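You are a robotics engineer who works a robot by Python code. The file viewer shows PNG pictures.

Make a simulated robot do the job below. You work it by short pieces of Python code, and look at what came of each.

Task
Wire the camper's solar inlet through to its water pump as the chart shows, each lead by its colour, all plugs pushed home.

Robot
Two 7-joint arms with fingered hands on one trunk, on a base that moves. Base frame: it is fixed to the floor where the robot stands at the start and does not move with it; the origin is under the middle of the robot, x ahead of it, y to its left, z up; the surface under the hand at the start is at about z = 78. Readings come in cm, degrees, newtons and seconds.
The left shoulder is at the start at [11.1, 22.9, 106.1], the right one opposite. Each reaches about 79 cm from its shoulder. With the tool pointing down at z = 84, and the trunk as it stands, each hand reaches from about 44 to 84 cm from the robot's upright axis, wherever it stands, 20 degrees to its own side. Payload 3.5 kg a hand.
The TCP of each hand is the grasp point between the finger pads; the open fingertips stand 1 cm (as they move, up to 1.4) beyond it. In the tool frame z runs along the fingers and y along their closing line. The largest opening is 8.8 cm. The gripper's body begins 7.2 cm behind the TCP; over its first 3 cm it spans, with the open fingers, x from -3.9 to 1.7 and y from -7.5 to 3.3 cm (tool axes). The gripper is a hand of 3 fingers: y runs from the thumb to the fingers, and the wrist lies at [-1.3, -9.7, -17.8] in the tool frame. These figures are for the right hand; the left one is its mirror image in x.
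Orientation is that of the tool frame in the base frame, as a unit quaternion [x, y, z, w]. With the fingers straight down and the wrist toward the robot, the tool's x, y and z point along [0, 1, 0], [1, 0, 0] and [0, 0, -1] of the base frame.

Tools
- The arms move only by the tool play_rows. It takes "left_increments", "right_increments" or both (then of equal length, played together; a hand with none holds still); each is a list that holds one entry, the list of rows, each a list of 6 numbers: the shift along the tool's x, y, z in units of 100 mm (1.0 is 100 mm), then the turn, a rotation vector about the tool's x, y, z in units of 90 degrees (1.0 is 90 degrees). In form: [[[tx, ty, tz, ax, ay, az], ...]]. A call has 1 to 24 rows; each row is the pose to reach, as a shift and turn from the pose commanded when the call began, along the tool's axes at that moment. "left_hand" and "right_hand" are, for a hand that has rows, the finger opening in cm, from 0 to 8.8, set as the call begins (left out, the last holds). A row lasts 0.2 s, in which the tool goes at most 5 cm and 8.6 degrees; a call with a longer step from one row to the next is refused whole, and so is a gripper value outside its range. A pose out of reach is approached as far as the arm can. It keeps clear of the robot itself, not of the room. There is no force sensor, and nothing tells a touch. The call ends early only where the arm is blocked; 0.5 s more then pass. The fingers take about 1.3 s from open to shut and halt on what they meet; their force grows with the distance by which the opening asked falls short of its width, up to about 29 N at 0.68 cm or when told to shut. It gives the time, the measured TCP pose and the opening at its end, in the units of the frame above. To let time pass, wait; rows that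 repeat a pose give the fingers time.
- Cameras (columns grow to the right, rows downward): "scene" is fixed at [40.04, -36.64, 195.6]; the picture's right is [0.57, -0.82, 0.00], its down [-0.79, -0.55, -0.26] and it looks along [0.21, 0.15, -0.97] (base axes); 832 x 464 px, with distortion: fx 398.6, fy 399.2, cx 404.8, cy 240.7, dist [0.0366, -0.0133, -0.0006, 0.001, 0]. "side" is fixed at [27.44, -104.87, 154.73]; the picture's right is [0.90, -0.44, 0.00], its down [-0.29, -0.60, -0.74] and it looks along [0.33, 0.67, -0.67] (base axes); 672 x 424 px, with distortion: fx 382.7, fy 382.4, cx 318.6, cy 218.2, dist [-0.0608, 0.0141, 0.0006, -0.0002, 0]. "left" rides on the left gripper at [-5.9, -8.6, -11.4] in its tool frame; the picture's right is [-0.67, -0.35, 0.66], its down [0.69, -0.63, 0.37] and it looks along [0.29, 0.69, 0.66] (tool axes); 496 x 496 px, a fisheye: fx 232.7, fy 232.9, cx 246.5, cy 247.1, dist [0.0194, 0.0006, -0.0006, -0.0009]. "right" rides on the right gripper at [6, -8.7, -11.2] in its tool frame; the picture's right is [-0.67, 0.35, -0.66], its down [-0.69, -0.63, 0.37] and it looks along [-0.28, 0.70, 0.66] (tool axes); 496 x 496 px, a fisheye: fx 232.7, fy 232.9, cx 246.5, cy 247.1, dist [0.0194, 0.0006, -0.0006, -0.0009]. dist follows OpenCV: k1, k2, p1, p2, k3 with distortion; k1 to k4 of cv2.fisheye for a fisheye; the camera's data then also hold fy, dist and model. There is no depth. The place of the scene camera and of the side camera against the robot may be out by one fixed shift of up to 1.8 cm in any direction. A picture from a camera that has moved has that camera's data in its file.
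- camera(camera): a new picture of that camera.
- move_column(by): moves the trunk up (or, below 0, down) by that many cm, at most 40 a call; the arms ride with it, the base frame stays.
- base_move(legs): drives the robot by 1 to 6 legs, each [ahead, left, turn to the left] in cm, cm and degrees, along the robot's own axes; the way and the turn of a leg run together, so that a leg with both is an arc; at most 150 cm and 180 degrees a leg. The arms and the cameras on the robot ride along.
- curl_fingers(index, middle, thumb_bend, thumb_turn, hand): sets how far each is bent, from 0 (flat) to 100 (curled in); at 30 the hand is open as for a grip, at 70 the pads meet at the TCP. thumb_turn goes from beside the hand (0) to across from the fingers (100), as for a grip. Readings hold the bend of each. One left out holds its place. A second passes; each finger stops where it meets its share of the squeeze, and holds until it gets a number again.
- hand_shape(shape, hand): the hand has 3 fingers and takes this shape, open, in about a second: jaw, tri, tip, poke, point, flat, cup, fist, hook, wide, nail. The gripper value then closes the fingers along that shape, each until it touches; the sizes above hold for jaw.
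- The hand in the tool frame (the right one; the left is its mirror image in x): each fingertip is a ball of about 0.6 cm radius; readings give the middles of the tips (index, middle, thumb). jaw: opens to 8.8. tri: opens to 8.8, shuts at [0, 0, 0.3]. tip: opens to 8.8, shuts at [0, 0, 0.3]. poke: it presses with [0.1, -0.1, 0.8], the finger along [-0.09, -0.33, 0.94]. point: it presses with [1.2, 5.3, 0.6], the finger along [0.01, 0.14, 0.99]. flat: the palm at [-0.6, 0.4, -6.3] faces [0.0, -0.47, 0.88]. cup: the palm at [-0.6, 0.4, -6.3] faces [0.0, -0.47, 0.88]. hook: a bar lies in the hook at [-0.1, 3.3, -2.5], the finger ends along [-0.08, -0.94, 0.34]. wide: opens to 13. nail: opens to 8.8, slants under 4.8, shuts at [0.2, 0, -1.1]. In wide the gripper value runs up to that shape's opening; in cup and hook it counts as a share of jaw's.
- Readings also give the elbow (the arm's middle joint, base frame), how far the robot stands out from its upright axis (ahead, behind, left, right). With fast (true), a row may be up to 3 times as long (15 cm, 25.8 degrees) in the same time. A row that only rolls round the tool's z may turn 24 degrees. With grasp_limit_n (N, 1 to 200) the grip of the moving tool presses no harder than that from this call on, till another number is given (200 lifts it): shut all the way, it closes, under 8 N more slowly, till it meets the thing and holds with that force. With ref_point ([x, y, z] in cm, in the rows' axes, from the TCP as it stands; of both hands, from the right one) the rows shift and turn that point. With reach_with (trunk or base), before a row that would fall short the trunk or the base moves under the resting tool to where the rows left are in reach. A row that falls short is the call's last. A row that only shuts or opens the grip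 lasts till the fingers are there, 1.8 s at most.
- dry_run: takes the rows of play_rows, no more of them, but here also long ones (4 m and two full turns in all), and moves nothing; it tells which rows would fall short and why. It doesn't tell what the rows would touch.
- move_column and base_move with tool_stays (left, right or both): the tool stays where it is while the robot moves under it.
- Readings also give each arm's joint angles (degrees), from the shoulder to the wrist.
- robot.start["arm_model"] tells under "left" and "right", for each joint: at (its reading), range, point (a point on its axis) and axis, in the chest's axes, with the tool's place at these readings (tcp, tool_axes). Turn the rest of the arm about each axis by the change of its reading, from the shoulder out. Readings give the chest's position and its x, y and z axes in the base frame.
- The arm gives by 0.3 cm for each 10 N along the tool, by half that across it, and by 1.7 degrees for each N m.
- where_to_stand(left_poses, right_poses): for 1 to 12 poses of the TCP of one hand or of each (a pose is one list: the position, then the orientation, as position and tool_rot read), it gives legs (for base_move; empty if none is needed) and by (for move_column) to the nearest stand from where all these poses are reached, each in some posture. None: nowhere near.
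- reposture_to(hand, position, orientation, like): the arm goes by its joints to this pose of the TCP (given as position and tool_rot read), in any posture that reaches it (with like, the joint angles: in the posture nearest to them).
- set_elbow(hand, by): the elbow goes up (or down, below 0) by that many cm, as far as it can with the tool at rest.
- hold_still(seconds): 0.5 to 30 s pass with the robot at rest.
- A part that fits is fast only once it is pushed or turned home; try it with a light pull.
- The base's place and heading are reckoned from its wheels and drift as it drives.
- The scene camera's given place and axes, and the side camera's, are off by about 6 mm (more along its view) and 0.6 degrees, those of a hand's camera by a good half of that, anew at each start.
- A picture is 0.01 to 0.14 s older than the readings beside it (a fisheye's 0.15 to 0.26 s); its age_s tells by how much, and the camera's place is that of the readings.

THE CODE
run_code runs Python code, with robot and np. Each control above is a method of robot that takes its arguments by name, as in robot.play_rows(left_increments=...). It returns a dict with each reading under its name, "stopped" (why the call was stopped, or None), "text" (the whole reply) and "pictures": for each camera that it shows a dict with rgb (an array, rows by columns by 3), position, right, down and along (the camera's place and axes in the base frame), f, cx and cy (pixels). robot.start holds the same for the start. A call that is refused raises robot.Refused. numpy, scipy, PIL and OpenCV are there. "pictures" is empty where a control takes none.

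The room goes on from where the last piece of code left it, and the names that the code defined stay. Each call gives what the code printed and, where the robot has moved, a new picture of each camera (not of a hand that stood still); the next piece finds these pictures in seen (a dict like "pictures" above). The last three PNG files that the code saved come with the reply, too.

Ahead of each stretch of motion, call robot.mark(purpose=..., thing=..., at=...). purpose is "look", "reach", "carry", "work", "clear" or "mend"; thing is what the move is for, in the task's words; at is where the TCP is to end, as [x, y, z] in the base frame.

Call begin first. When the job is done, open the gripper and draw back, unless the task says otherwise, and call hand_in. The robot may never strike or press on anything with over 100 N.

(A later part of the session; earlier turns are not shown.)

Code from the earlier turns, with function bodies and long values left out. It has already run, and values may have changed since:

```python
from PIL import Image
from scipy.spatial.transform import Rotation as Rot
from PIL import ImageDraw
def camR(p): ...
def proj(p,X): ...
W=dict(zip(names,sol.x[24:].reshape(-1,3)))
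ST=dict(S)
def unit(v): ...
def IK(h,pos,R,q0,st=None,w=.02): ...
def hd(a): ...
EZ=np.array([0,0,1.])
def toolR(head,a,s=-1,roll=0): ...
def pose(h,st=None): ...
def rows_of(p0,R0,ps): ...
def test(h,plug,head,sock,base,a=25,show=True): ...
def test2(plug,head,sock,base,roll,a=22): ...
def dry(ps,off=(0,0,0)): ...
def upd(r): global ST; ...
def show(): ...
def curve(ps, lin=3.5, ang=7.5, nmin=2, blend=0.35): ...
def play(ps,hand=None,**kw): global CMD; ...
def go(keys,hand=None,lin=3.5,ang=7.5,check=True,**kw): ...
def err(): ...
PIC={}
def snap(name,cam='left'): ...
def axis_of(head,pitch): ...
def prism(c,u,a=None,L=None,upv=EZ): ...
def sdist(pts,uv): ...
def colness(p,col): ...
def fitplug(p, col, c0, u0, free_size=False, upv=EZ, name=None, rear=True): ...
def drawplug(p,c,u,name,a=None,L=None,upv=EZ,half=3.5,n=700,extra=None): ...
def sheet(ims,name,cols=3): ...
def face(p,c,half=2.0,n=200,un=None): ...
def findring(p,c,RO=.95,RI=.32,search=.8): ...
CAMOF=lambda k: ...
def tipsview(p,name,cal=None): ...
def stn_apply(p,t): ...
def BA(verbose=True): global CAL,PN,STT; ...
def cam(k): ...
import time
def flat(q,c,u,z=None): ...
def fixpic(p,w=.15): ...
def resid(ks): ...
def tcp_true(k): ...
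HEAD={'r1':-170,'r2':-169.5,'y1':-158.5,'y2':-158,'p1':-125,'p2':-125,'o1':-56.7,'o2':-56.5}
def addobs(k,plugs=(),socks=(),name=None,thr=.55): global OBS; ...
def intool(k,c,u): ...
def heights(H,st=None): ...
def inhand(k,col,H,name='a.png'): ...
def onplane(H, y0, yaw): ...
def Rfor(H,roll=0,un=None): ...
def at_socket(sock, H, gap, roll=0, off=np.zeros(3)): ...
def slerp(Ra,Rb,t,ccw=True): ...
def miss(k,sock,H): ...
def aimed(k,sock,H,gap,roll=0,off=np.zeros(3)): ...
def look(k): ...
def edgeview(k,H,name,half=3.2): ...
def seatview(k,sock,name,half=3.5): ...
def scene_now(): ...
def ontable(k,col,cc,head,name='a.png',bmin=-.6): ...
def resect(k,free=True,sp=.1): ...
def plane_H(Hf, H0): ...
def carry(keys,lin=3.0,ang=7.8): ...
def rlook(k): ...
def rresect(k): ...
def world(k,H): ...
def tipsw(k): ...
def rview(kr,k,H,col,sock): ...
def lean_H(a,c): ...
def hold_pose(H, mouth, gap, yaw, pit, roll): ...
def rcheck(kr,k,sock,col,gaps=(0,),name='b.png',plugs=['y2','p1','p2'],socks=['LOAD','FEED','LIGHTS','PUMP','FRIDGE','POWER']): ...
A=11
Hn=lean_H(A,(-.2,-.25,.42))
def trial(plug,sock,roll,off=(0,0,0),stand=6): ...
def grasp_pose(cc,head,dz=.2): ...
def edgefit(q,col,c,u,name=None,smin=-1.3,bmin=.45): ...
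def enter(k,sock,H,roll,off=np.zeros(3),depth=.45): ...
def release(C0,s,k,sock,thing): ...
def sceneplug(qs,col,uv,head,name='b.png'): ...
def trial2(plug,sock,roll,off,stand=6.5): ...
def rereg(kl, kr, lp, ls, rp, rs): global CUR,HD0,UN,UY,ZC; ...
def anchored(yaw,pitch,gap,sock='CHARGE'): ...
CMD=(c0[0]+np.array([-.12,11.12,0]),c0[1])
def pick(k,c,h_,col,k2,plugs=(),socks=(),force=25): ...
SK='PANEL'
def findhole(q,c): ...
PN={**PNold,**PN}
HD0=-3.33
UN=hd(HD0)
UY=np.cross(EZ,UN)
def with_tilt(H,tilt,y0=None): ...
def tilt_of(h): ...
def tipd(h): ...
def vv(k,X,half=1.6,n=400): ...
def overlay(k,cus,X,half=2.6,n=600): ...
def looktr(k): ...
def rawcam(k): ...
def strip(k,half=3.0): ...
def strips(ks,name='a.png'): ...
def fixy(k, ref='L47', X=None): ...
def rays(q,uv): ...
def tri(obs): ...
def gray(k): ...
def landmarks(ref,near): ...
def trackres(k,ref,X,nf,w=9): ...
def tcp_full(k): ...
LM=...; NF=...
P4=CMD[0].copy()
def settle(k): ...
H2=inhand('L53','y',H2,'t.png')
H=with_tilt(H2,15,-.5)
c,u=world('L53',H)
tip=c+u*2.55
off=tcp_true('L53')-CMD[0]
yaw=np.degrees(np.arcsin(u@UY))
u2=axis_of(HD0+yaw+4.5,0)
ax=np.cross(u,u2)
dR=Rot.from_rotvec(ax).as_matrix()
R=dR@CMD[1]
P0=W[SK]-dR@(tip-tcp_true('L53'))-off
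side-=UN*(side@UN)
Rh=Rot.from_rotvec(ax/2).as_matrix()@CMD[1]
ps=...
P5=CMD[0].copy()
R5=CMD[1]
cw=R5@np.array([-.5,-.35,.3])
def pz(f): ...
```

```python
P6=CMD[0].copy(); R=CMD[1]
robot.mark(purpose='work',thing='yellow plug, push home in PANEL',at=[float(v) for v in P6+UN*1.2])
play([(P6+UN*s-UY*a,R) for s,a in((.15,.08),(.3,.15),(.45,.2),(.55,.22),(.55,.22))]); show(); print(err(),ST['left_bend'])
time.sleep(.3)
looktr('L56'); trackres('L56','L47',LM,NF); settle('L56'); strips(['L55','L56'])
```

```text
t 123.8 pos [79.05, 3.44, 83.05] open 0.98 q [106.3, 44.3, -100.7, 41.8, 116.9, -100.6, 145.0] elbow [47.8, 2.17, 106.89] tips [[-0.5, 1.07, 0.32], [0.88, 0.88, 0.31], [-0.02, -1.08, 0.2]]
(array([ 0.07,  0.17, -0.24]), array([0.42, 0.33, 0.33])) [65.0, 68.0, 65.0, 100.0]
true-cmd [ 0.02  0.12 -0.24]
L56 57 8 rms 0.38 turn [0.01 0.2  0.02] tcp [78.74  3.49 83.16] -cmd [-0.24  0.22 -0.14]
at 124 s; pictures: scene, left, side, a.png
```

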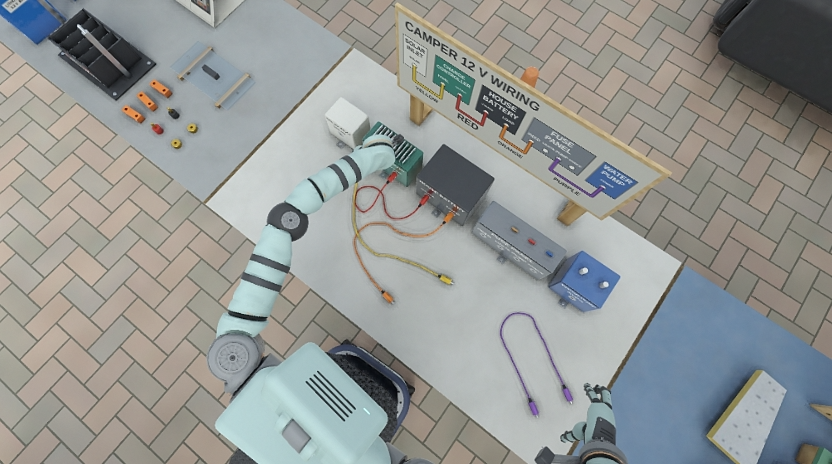

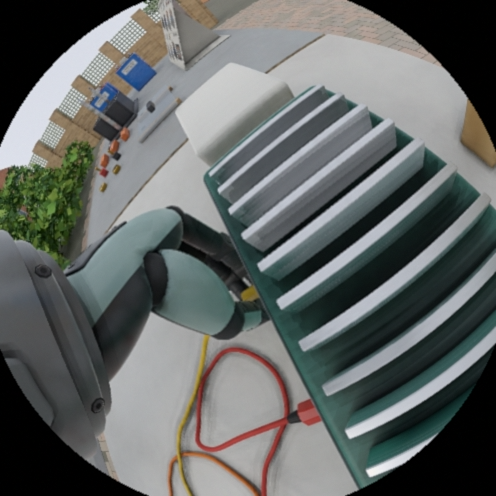

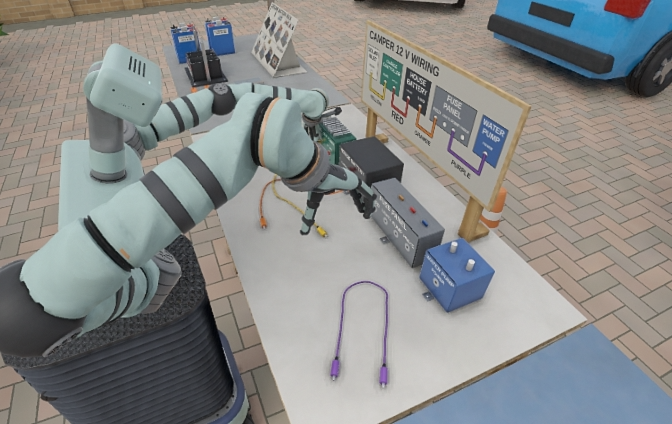

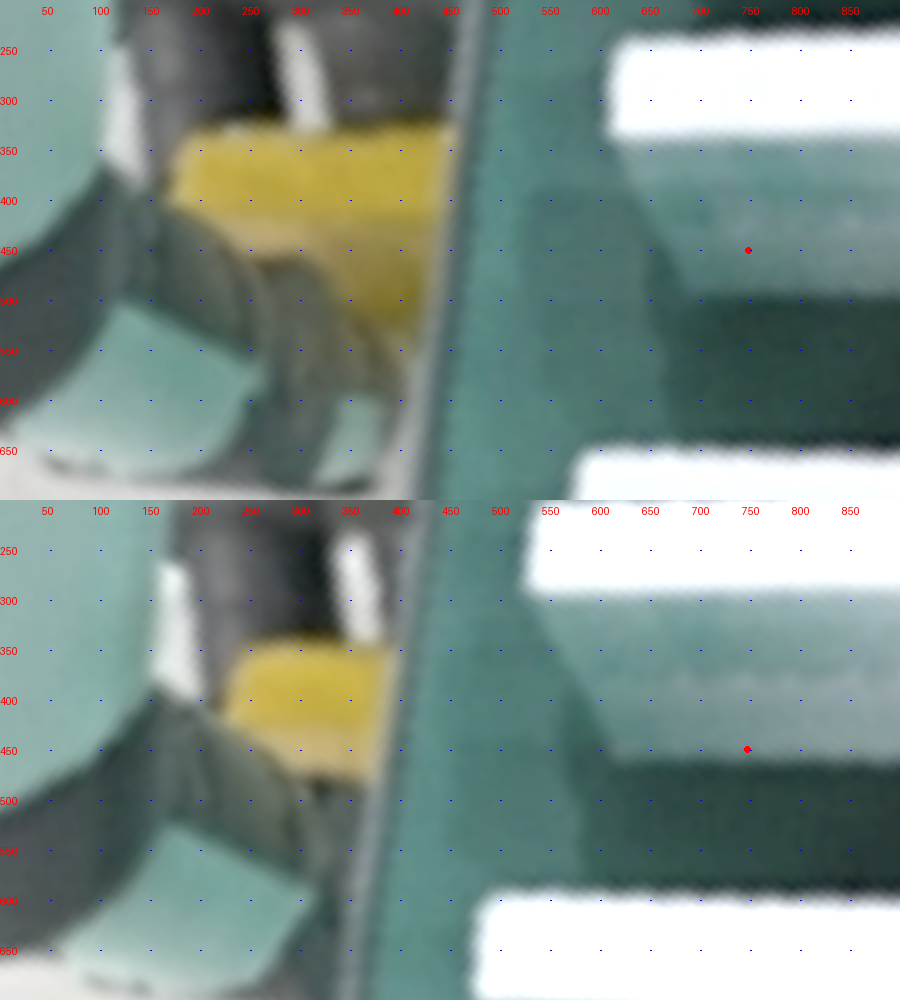

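```python
P7=CMD[0].copy(); R=CMD[1]
play([(P7+UN*s-UY*a,R) for s,a in((.1,.02),(.25,.06),(.4,.12),(.55,.2),(.65,.26),(.65,.26))],hand=0,grasp_limit_n=16); show(); print(err(),ST['left_bend'])
time.sleep(.3)
looktr('L57'); trackres('L57','L47',LM,NF); settle('L57'); strips(['L56','L57'])
sheet(overlay('L57',[anchored(0,0,g,SK) for g in(0,.25)],W[SK]-UN*2.8,half=2),'b.png',2)
```

```text
t 125.0 pos [78.98, 3.29, 83.42] open 0.66 q [105.6, 41.3, -100.1, 36.2, 117.2, -101.2, 142.6] elbow [48.52, 0.86, 106.29] tips [[-0.32, 1.13, 0.51], [1.09, 1.08, 0.25], [0.01, -0.9, 0.19]]
(array([-0.63,  0.32,  0.13]), array([0.53, 0.45, 0.44])) [62.0, 66.0, 66.0, 100.0]
true-cmd [-0.61  0.28  0.11]
L57 54 8 rms 0.5 turn [-0.2   0.22  0.04] tcp [79.    3.36 83.25] -cmd [-0.62  0.39 -0.04]
at 125 s; pictures: scene, left, side, a.png, b.png
```

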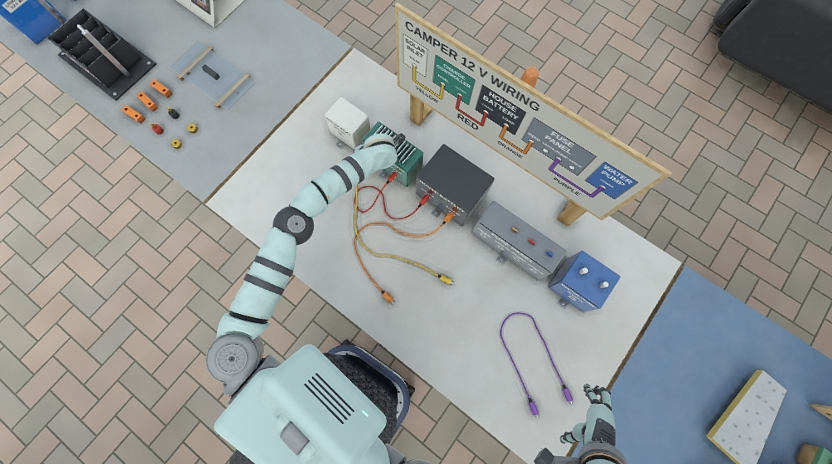

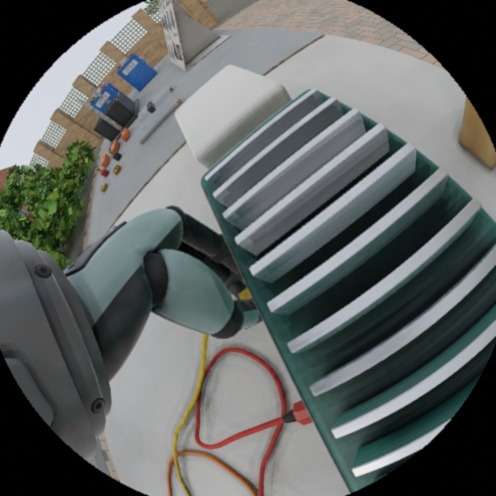

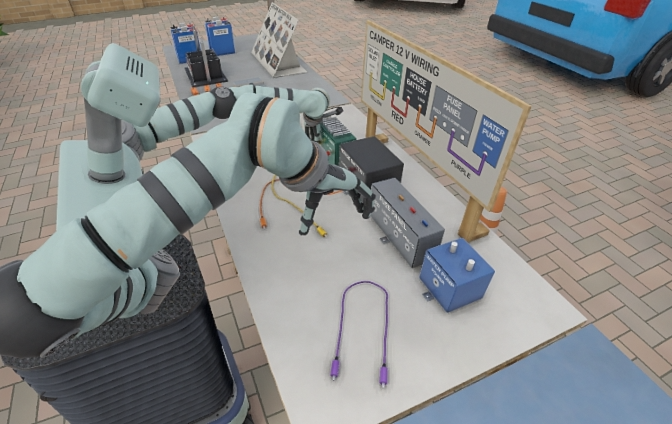

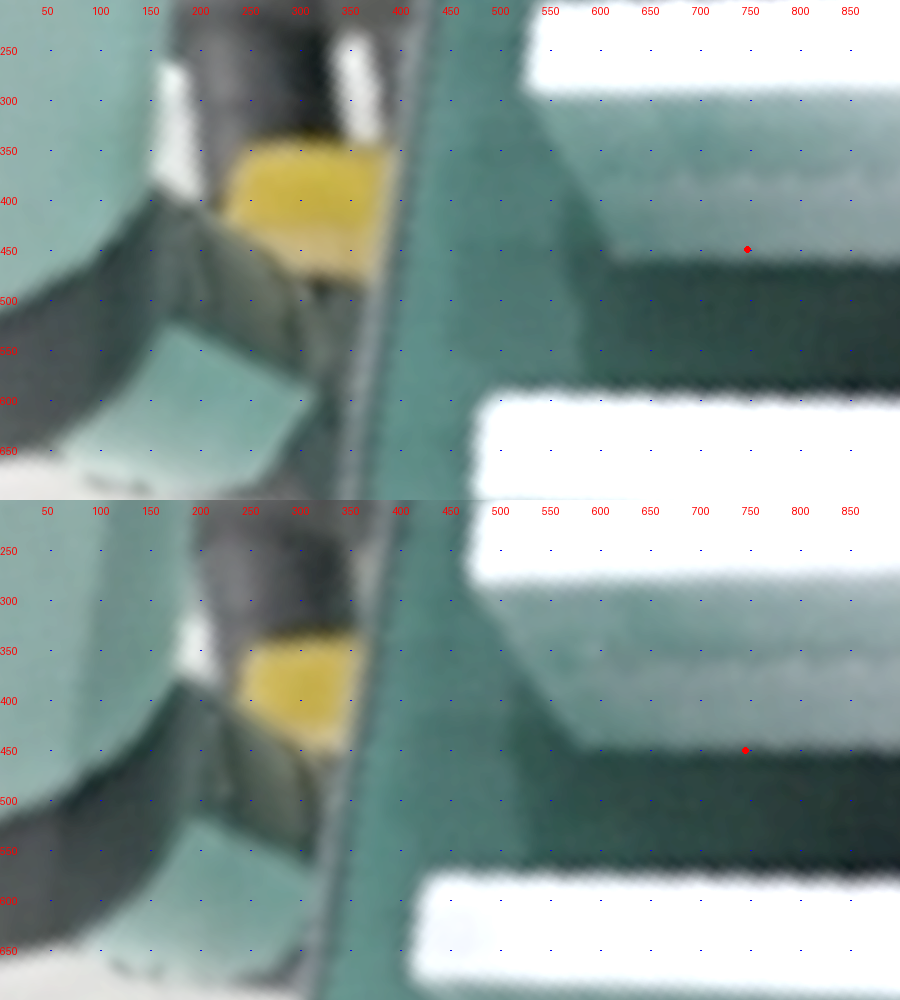

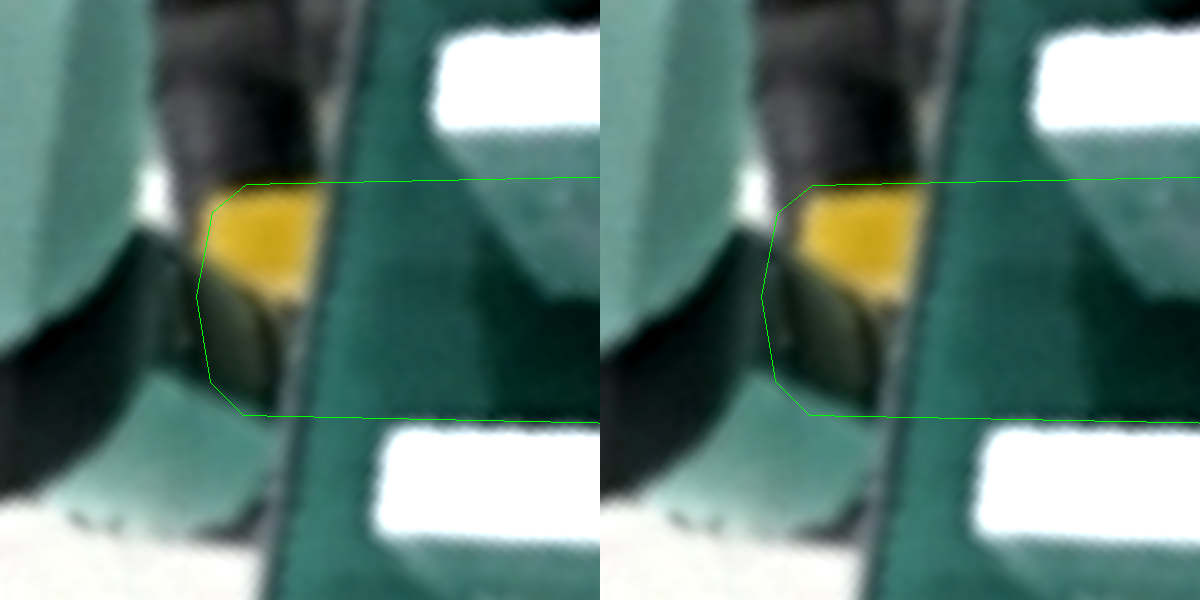

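```python
R=CMD[1]; Pn=np.array([78.76,3.53,CMD[0][2]]); Pc=CMD[0].copy()
robot.mark(purpose='work',thing='yellow plug in PANEL, light pull',at=[float(v) for v in Pn-UN*.2])
play([((Pc+Pn)/2,R),(Pn,R),(Pn-UN*.22+UY*.05,R),(Pn-UN*.22+UY*.05,R)]); show(); print(err(),ST['left_bend'])
time.sleep(.3)
looktr('L58'); trackres('L58','L47',LM,NF); settle('L58')
sheet(overlay('L58',[anchored(0,0,g,SK) for g in(0.05,.25)],W[SK]-UN*2.8,half=2),'b.png',2)
qs=scene_now(); c2,h2=sceneplug(qs,'y',(448,281),-70,'a.png'); co,ho=sceneplug(qs,'o',(388,297),-101,'c.png')
```

```text
t 126.1 pos [78.93, 3.44, 83.09] open 0.65 q [106.5, 45.8, -100.6, 44.5, 116.4, -100.1, 145.9] elbow [47.84, 2.83, 107.39] tips [[-0.37, 1.11, 0.41], [0.86, 0.84, 0.29], [-0.13, -1.0, 0.16]]
(array([ 0.39, -0.15, -0.2 ]), array([ 0.09,  0.06, -0.12])) [63.0, 69.0, 66.0, 100.0]
true-cmd [ 0.37 -0.21 -0.21]
L58 58 8 rms 0.34 turn [0.07 0.12 0.09] tcp [78.78  3.36 83.2 ] -cmd [ 0.24 -0.23 -0.09]
[ 62.78 -34.53  78.83] -84.84275697072565 0.7480120710074575 3.1688098024720155
[ 49.18 -23.52  78.83] -101.0664821668525 0.7698509089834771 3.0427752920285482
at 126 s; pictures: scene, right, left, side, b.png, a.png, c.png
```

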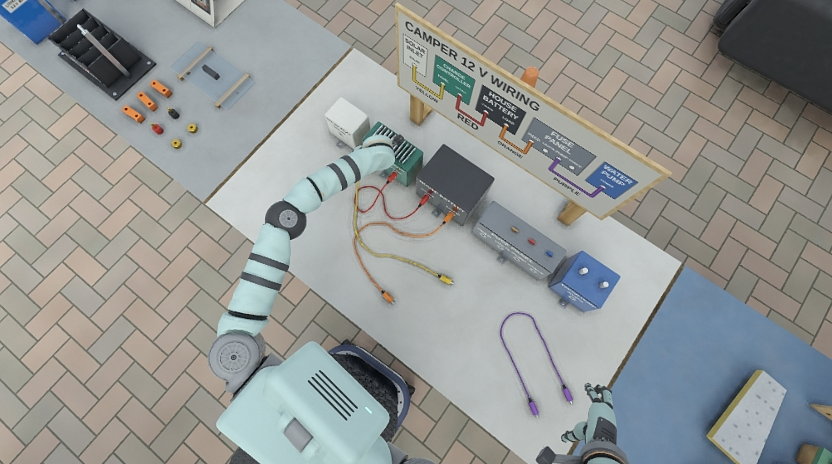

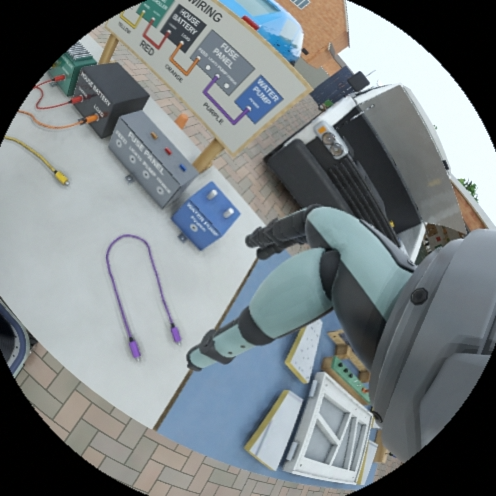

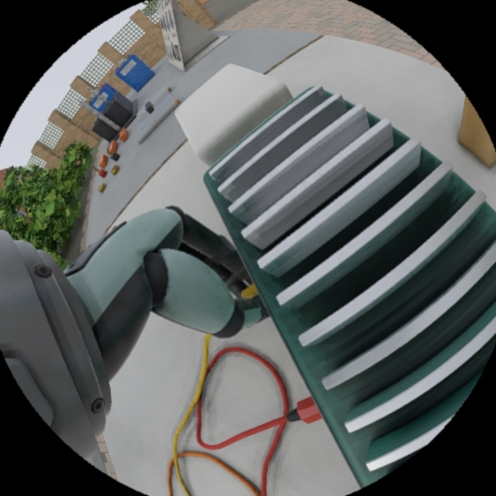

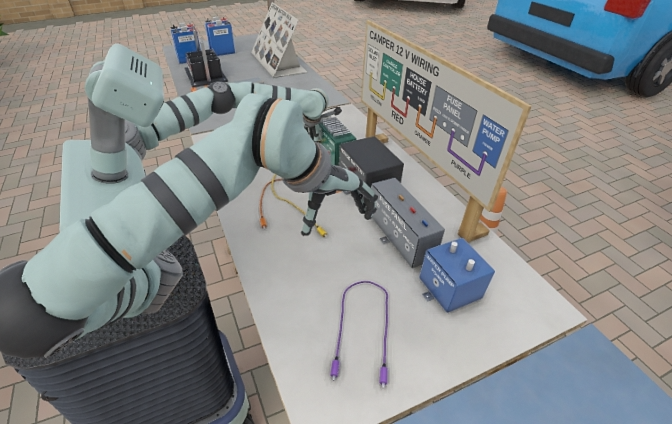

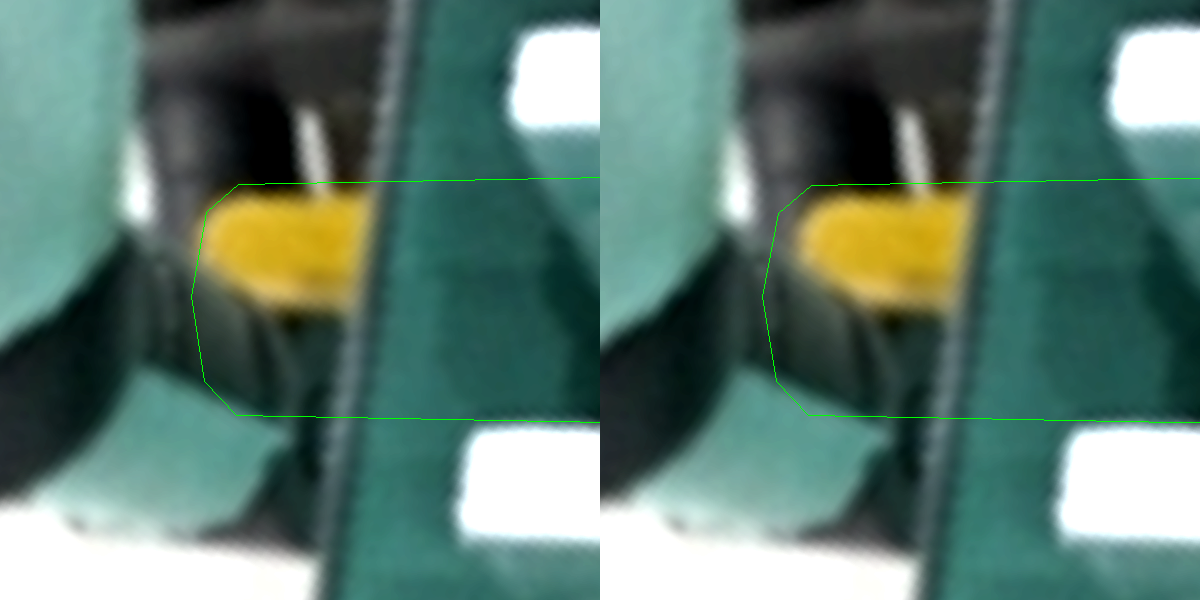

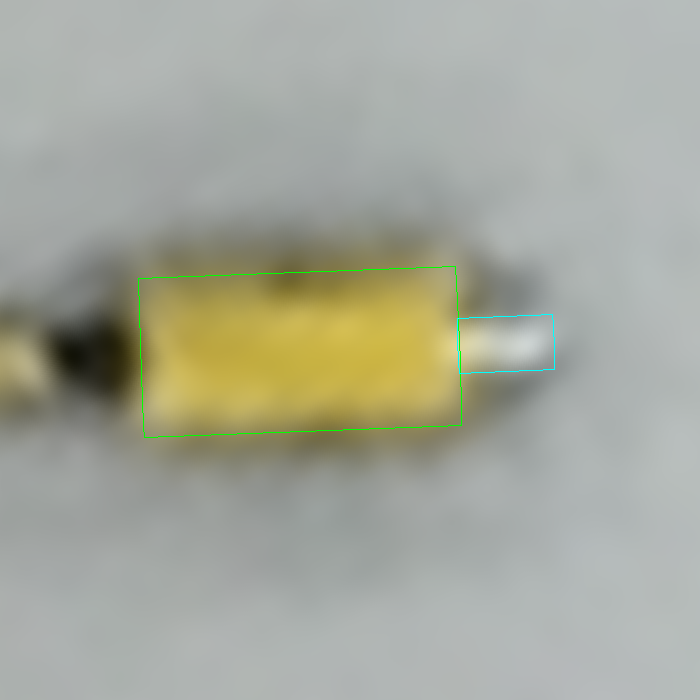

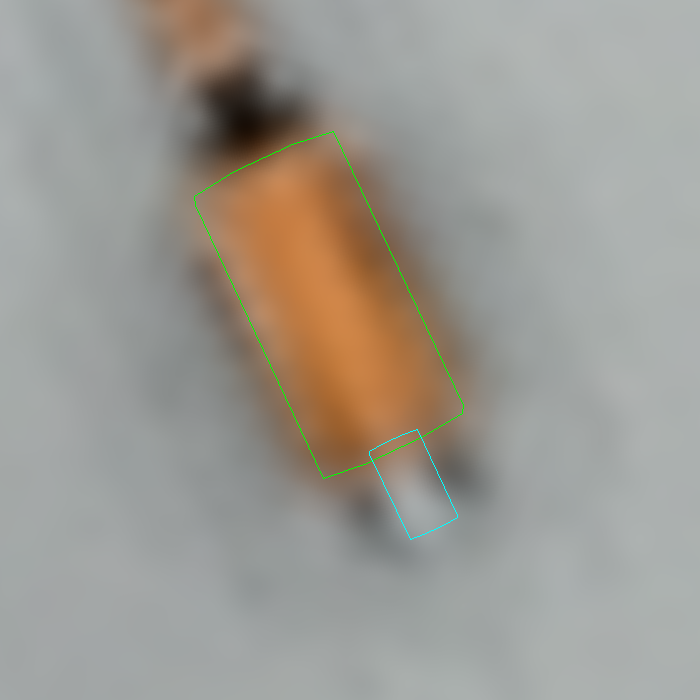

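```python
W['y2c']=c2; HEAD['y2']=h2; W['o2c']=co; HEAD['o2']=ho
R=CMD[1]; up=-R[:,2]; end=Pn+up*4-UN*6
robot.mark(purpose='clear',thing='yellow plug in PANEL',at=[float(v) for v in end])
play([(Pn,R)]*2,hand=3.0)
go([(Pn+up*2-UN*1.0,R),(end,R)],lin=2.5); show(); print(err())
time.sleep(.3); look('L59'); resect('L59'); trackres('L59','L47',LM,NF)
sheet([seatview('L59','PANEL',None),seatview('L59','BATT',None)],'a.png',2)
for off in((0,0,0),(1.5,20,0),(2,26,0)):
    for roll in(-10,0):
        T2=at_socket('SOLAR',Hn,-1.8,roll); qq,e=IK('left',T2[0]-np.array(off),T2[1],np.array([100,55,-90,65,115,-80,150.]),w=.005); print(off,roll,qq.round(0),round(e,2))
```

```text
t 128.6 pos [72.4, 4.5, 87.17] open 3.13 q [114.9, 62.3, -105.5, 74.2, 119.1, -103.6, 159.5] elbow [43.72, 9.38, 112.79] tips [[-0.44, 2.08, 0.4], [0.98, 2.1, 0.36], [-0.03, -2.18, 0.16]]
(array([ 0.03, -0.03, -0.05]), array([ 0.21,  0.07, -0.  ]))
L59 51 9 rms 0.48 turn [-0.25 -0.39 -0.29] tcp [72.71  4.58 87.  ] -cmd [ 0.34  0.05 -0.22]
(0, 0, 0) -10 [ 97.  43. -76.  12.  94. -85. 110.] 0.42
(0, 0, 0) 0 [ 95.  46. -76.  25.  83. -89. 122.] 0.0
(1.5, 20, 0) -10 [ 103.   43.  -87.   50.  105. -103.  155.] 0.0
(1.5, 20, 0) 0 [ 104.   39.  -91.   49.  102. -109.  160.] 0.0
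(2, 26, 0) -10 [ 106.   37.  -92.   49.  110. -105.  161.] 0.0
(2, 26, 0) 0 [ 107.   31.  -95.   46.  108. -111.  165.] 0.0
at 129 s; pictures: scene, left, side, a.png
```

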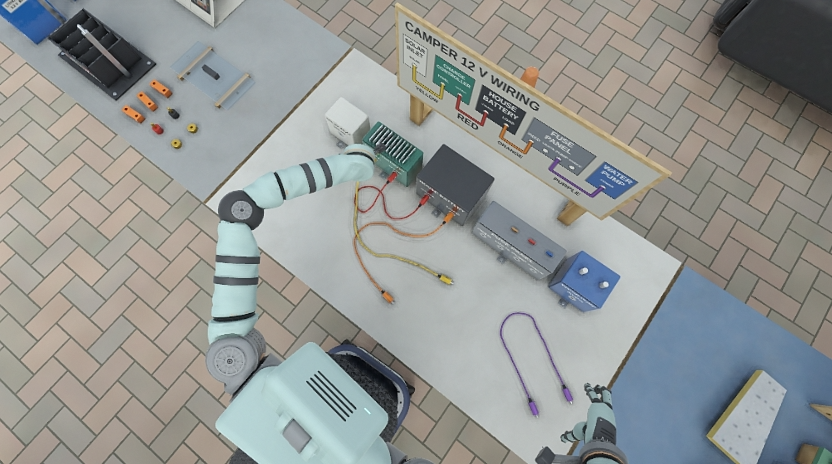

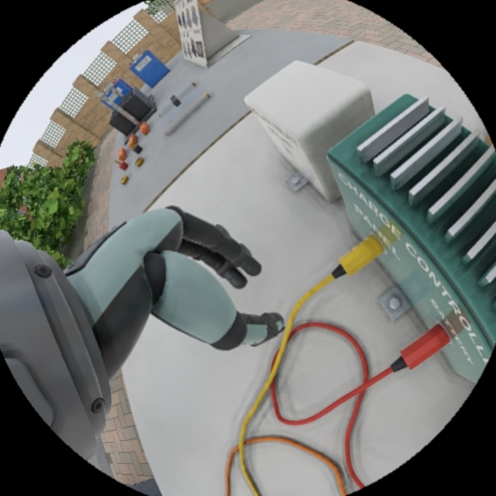

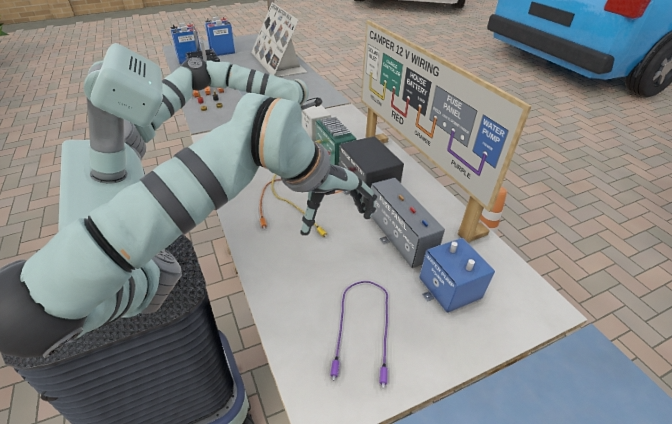

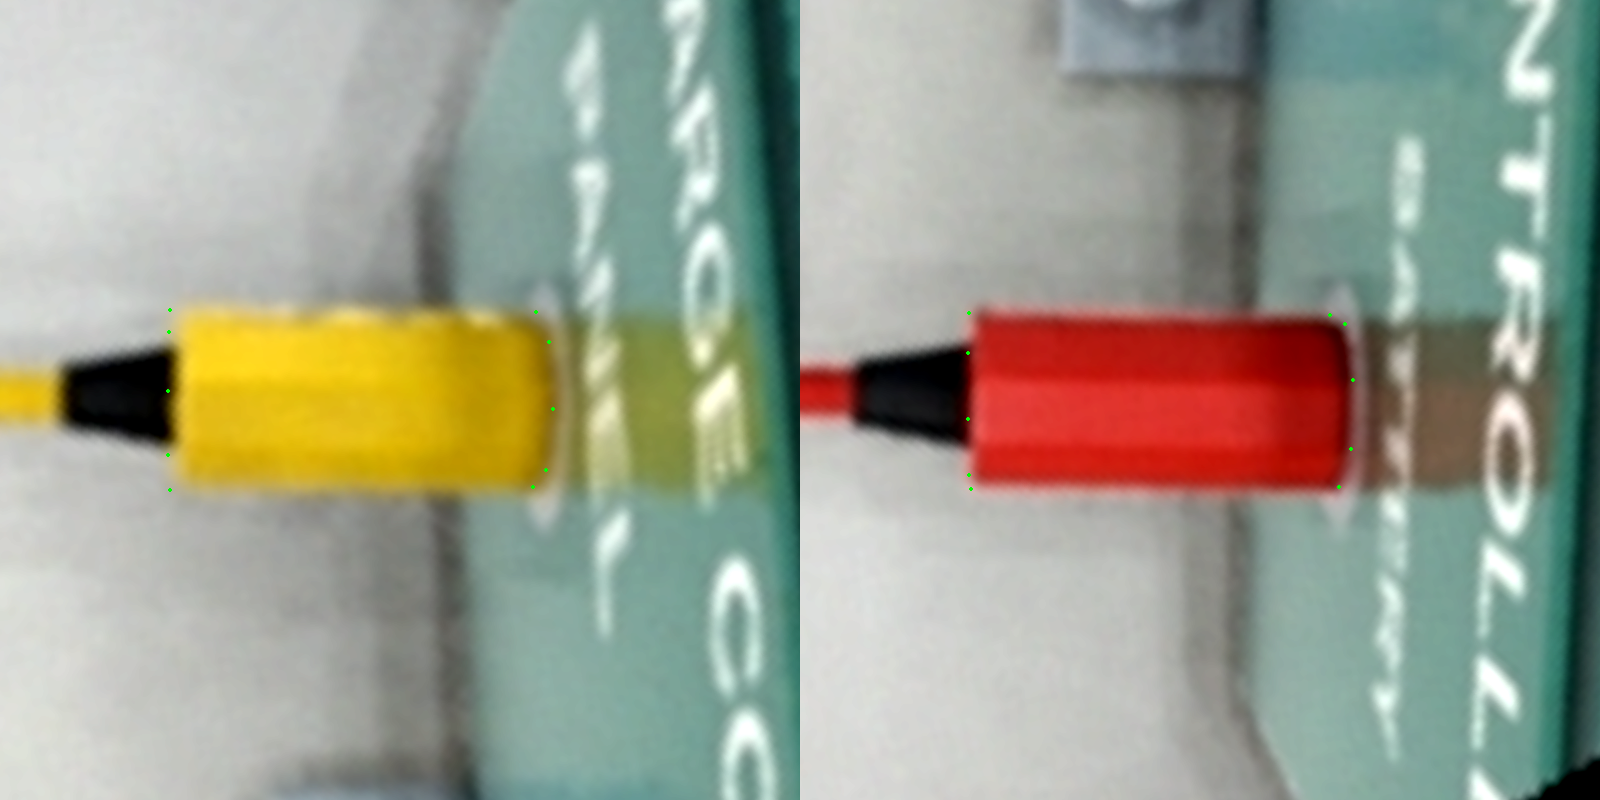

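```python
G=grasp_pose(W['y2c'],HEAD['y2']+1.5,dz=.15)
robot.mark(purpose='reach',thing='second plug of the yellow lead',at=[float(v) for v in G[0]])
mid=(np.array([66,-15,89.]),toolR(-46,A,roll=-5))
go([mid,(G[0]+EZ*6,G[1]),(G[0]+EZ*1.4,G[1])],lin=4.2,ang=8); show(); print(err())
time.sleep(.3); look('L60'); addobs('L60',[],['FEED','LIGHTS','PUMP','FRIDGE'],'b.png'); resect('L60')
c2,h2=ontable('L60','y',W['y2c'],HEAD['y2'])
```

```text
t 132.1 pos [63.15, -34.14, 80.25] open 3.13 q [109.1, 33.4, -94.4, 101.3, 73.4, -82.8, 139.1] elbow [49.23, -4.0, 107.42] tips [[-0.44, 2.08, 0.4], [0.98, 2.1, 0.36], [-0.03, -2.18, 0.16]]
(array([ 0.2 ,  0.12, -0.13]), array([ 0.33, -0.01, -0.2 ]))
L60 FEED 0.7 [-0.78  2.25]
L60 LIGHTS 0.69 [-1.01  2.3 ]
L60 PUMP 0.7 [-1.47  2.62]
L60 FRIDGE 0.68 [-1.46  2.21]
L60 rms px 0.11 true-cmd [ 0.08 -0.09  0.07]
plug [ 62.84 -34.52  78.83] -85.5 half width 0.742
at 132 s; pictures: scene, left, side, b.png, a.png
```

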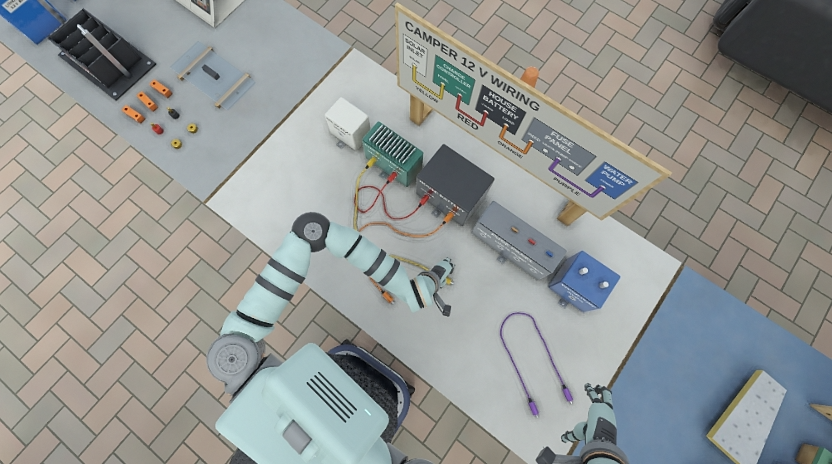

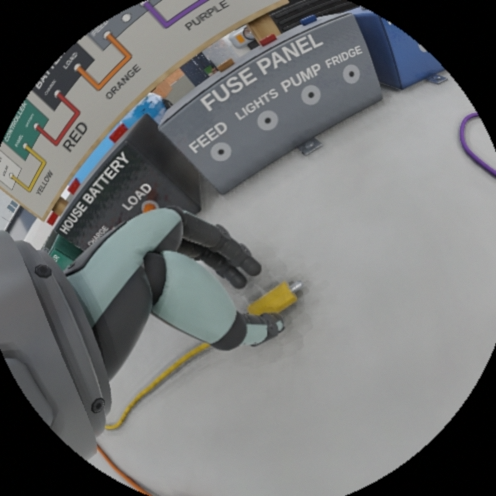

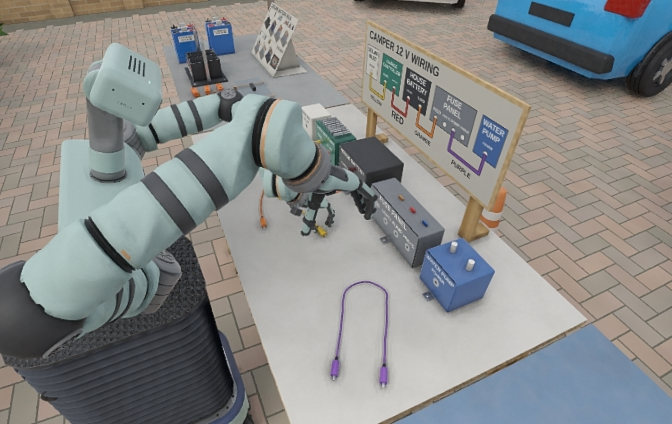

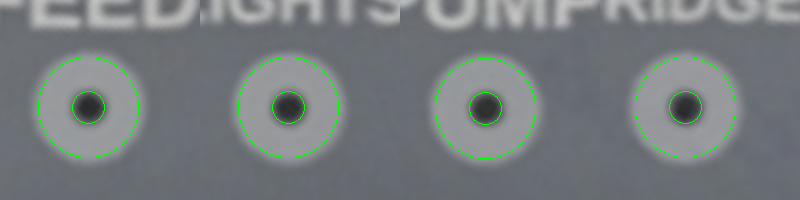

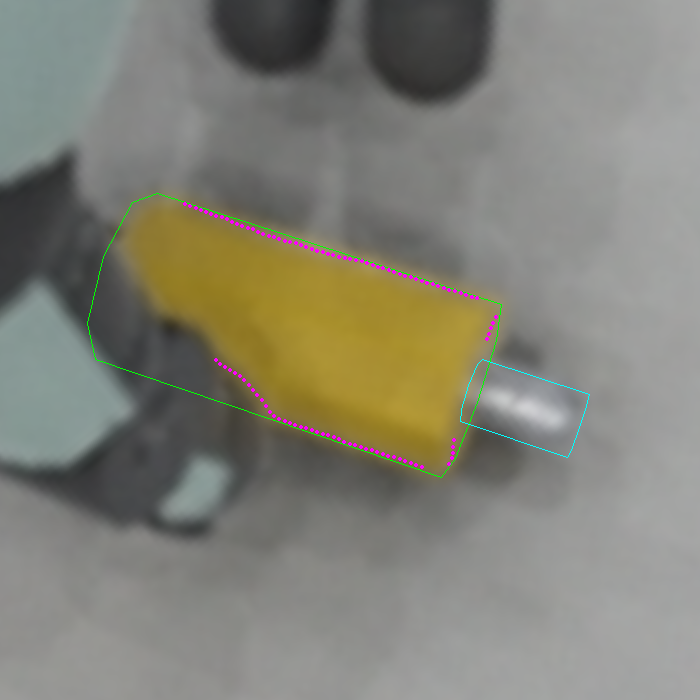

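```python
c2,h2=ontable('L60','y',c2,h2,bmin=.15,name='t.png')
H=pick('L60',c2,h2,'y','L61',[],['FEED','LIGHTS','PUMP','FRIDGE'],force=14)
edgeview('L61',H,'c.png',half=2.2)
```

```text
plug [ 62.82 -34.53  78.83] -84.8 half width 0.751
grasp cmd [ 62.92 -34.17  79.  ]
(array([0.1 , 0.08, 0.01]), array([ 0.33, -0.15, -0.06]))
t 134.5 pos [63.03, -34.14, 79.01] open 0.99 q [107.7, 32.7, -95.0, 100.8, 71.5, -82.5, 139.7] elbow [49.05, -4.0, 106.45] tips [[-0.59, 0.94, 0.41], [0.98, 1.12, 0.32], [0.17, -1.34, 0.17]]
(array([ 0.11,  0.03, -0.09]), array([ 0.43, -0.25, -0.3 ]))
L61 rms px 0.1 true-cmd [ 0.13 -0.02  0.12]
plug [ 62.87 -34.48  78.83] -84.1 half width 0.765
on table, in tool (array([-0.2 , -0.22,  0.43]), array([-0.98, -0.01,  0.19])) (array([ 0.09, -0.11,  0.18]), array([ 0.37, -1.19, -0.4 ]))
at 134 s; pictures: scene, left, side, b.png, a.png, c.png
```

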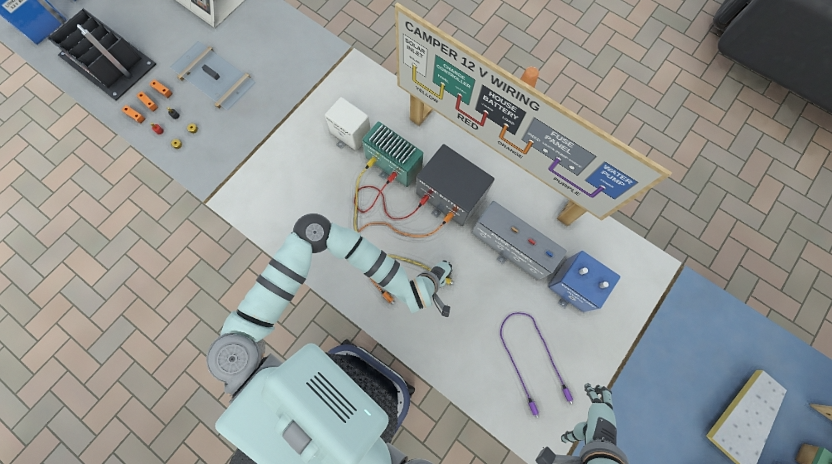

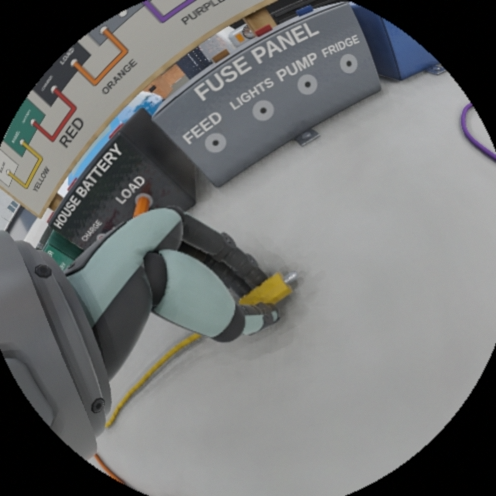

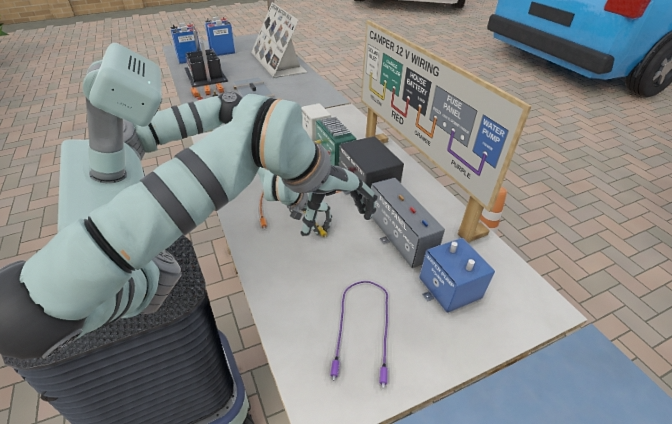

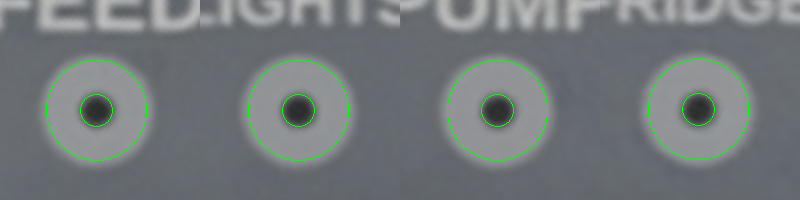

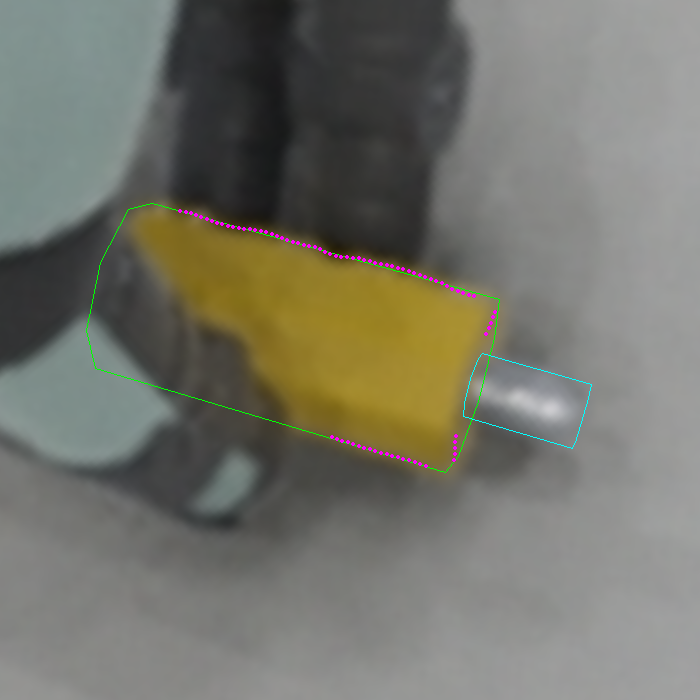

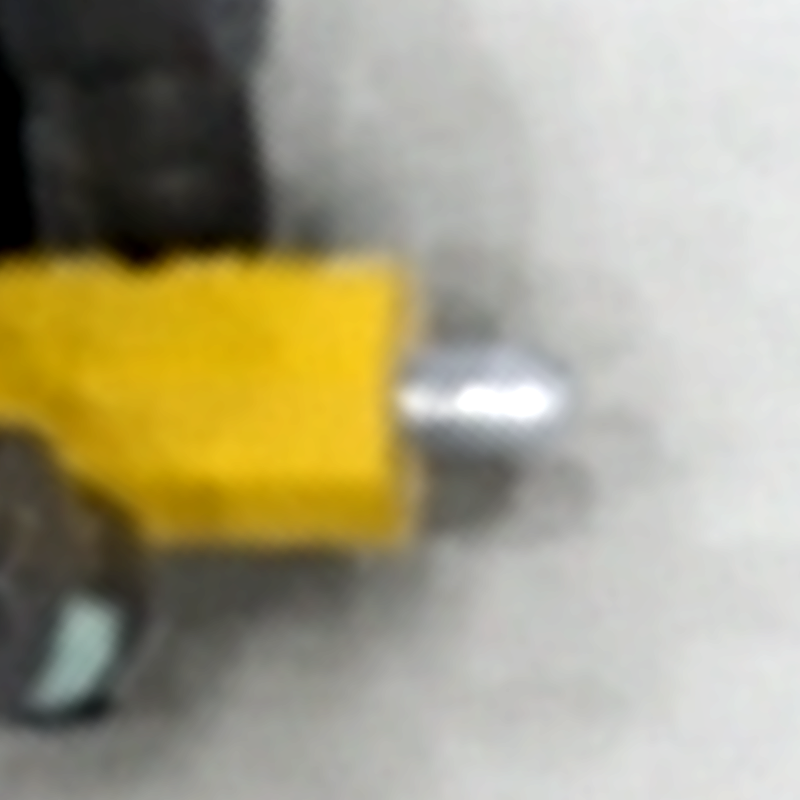

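```python
SK='SOLAR'; ROLL=-10; H61=H
T=at_socket(SK,H,6.5,ROLL)
robot.mark(purpose='carry',thing='yellow plug to the solar inlet SOLAR socket',at=[float(v) for v in T[0]])
carry([(np.array([62.5,-31,85.5]),toolR(-75,A,roll=0)),(np.array([62.5,-25,88.]),toolR(-60,A,roll=-3))],lin=3.2); show()
b0=np.array(ST['robot x, y, heading'])
r=upd(robot.base_move(legs=[[1.2,20,0]])); b1=np.array(ST['robot x, y, heading']); print(b0,b1,r['stopped'])
CMD=(CMD[0]+np.r_[(b1-b0)[:2],0],CMD[1]); show(); print(err())
time.sleep(.3); look('L62'); rlook('R62')
```

```text
8 rows
t 136.6 pos [62.52, -24.92, 87.9] open 0.75 q [119.7, 47.3, -95.5, 110.5, 96.6, -95.2, 156.0] elbow [46.54, 1.36, 114.43] tips [[-0.59, 0.94, 0.41], [0.98, 1.12, 0.32], [0.08, -1.28, 0.3]]
[  7.15 -29.32  -0.  ] [ 8.6  -9.47  0.2 ] None
t 138.9 pos [63.76, -4.74, 87.84] open 0.72 q [119.7, 47.4, -95.5, 110.5, 96.6, -95.1, 155.8] elbow [47.66, 21.83, 114.6] tips [[-0.64, 0.78, 0.4], [0.98, 1.12, 0.32], [-0.05, -1.32, 0.33]]
(array([-0.19,  0.41, -0.16]), array([ 0.2 , -0.01, -0.22]))
at 139 s; pictures: scene, right, left, side
```

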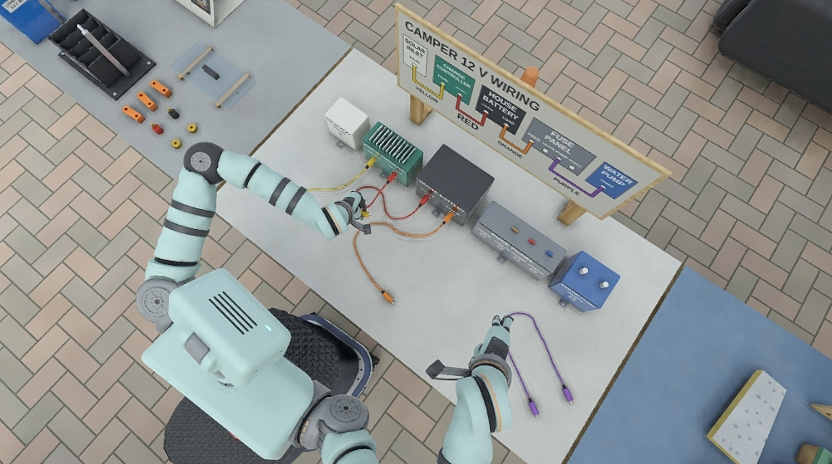

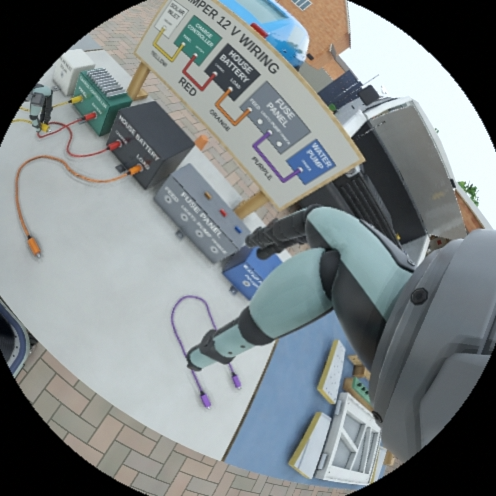

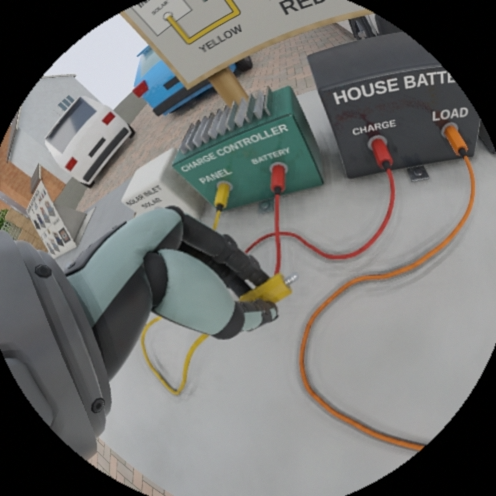

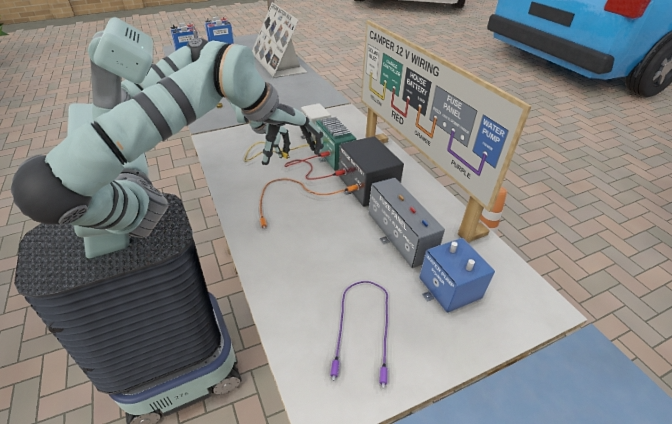

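```python
dR=Rot.from_rotvec(EZ*np.radians(b1[2]-b0[2])).as_matrix(); o=np.r_[b1[:2],0]; CMD=(o+dR@(CMD[0]-o),dR@CMD[1]); print(err()); PIC['L62']['cmd']=CMD
print([n for n in W])
q=cam('L62'); ims=[]
for n in('PANEL','BATT','CHARGE','LOAD'):
    im,s,uy=face(q,W[n]); im=im.astype(float); lo,hi=np.percentile(im,[1,99.7]); I=Image.fromarray(np.clip((im-lo)/(hi-lo)*255,0,255).astype(np.uint8)).resize((400,400),Image.BICUBIC); d=ImageDraw.Draw(I); d.ellipse([90,90,310,310],outline=(0,255,0)); ims.append(I)
for n in W:
    if n[0]=='b': print(n,W[n],proj(q,W[n]))
ims+=[vv('L62',W[n])[0] for n in('b2','b3') if n in W]
sheet(ims,'c.png',4)
addobs('R62',['o2','p1','p2'],['FEED','LIGHTS','PUMP','FRIDGE'],'b.png')
```

```text
(array([-0.17,  0.22, -0.16]), array([ 0.2 , -0.01, -0.42]))
['BATT', 'CHARGE', 'FEED', 'FRIDGE', 'LIGHTS', 'LOAD', 'PANEL', 'POWER', 'PUMP', 'SOLAR', 'b1', 'b2', 'b3', 'b4', 'b5', 'f1', 'f2', 'f3', 'o1', 'o1t', 'o2', 'o2t', 'p1', 'p1t', 'p2', 'p2t', 'r1', 'r1t', 'r2', 'r2t', 'y1', 'y1t', 'y2', 'y2t', 'o1c', 'o2c', 'r1c', 'r2c', 'y1c', 'y2c', 'p1c', 'p2c']
b1 [80.83 16.97 78.31] [[178.15 229.58]]
b2 [79.84 -0.52 78.4 ] [[266.93 204.75]]
b3 [ 78.54 -21.1   78.47] [[421.01 171.44]]
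b4 [ 77.19 -44.88  78.28] [[553.5 154.2]]
b5 [ 75.89 -65.88  78.21] [[604.97 153.19]]
R62 FEED 0.73 [-1.03 -1.37]
R62 LIGHTS 0.77 [-1.08 -1.33]
R62 PUMP 0.74 [-1.26 -1.36]
R62 FRIDGE 0.8 [-1.29 -1.37]
at 139 s; pictures: c.png, b.png
```

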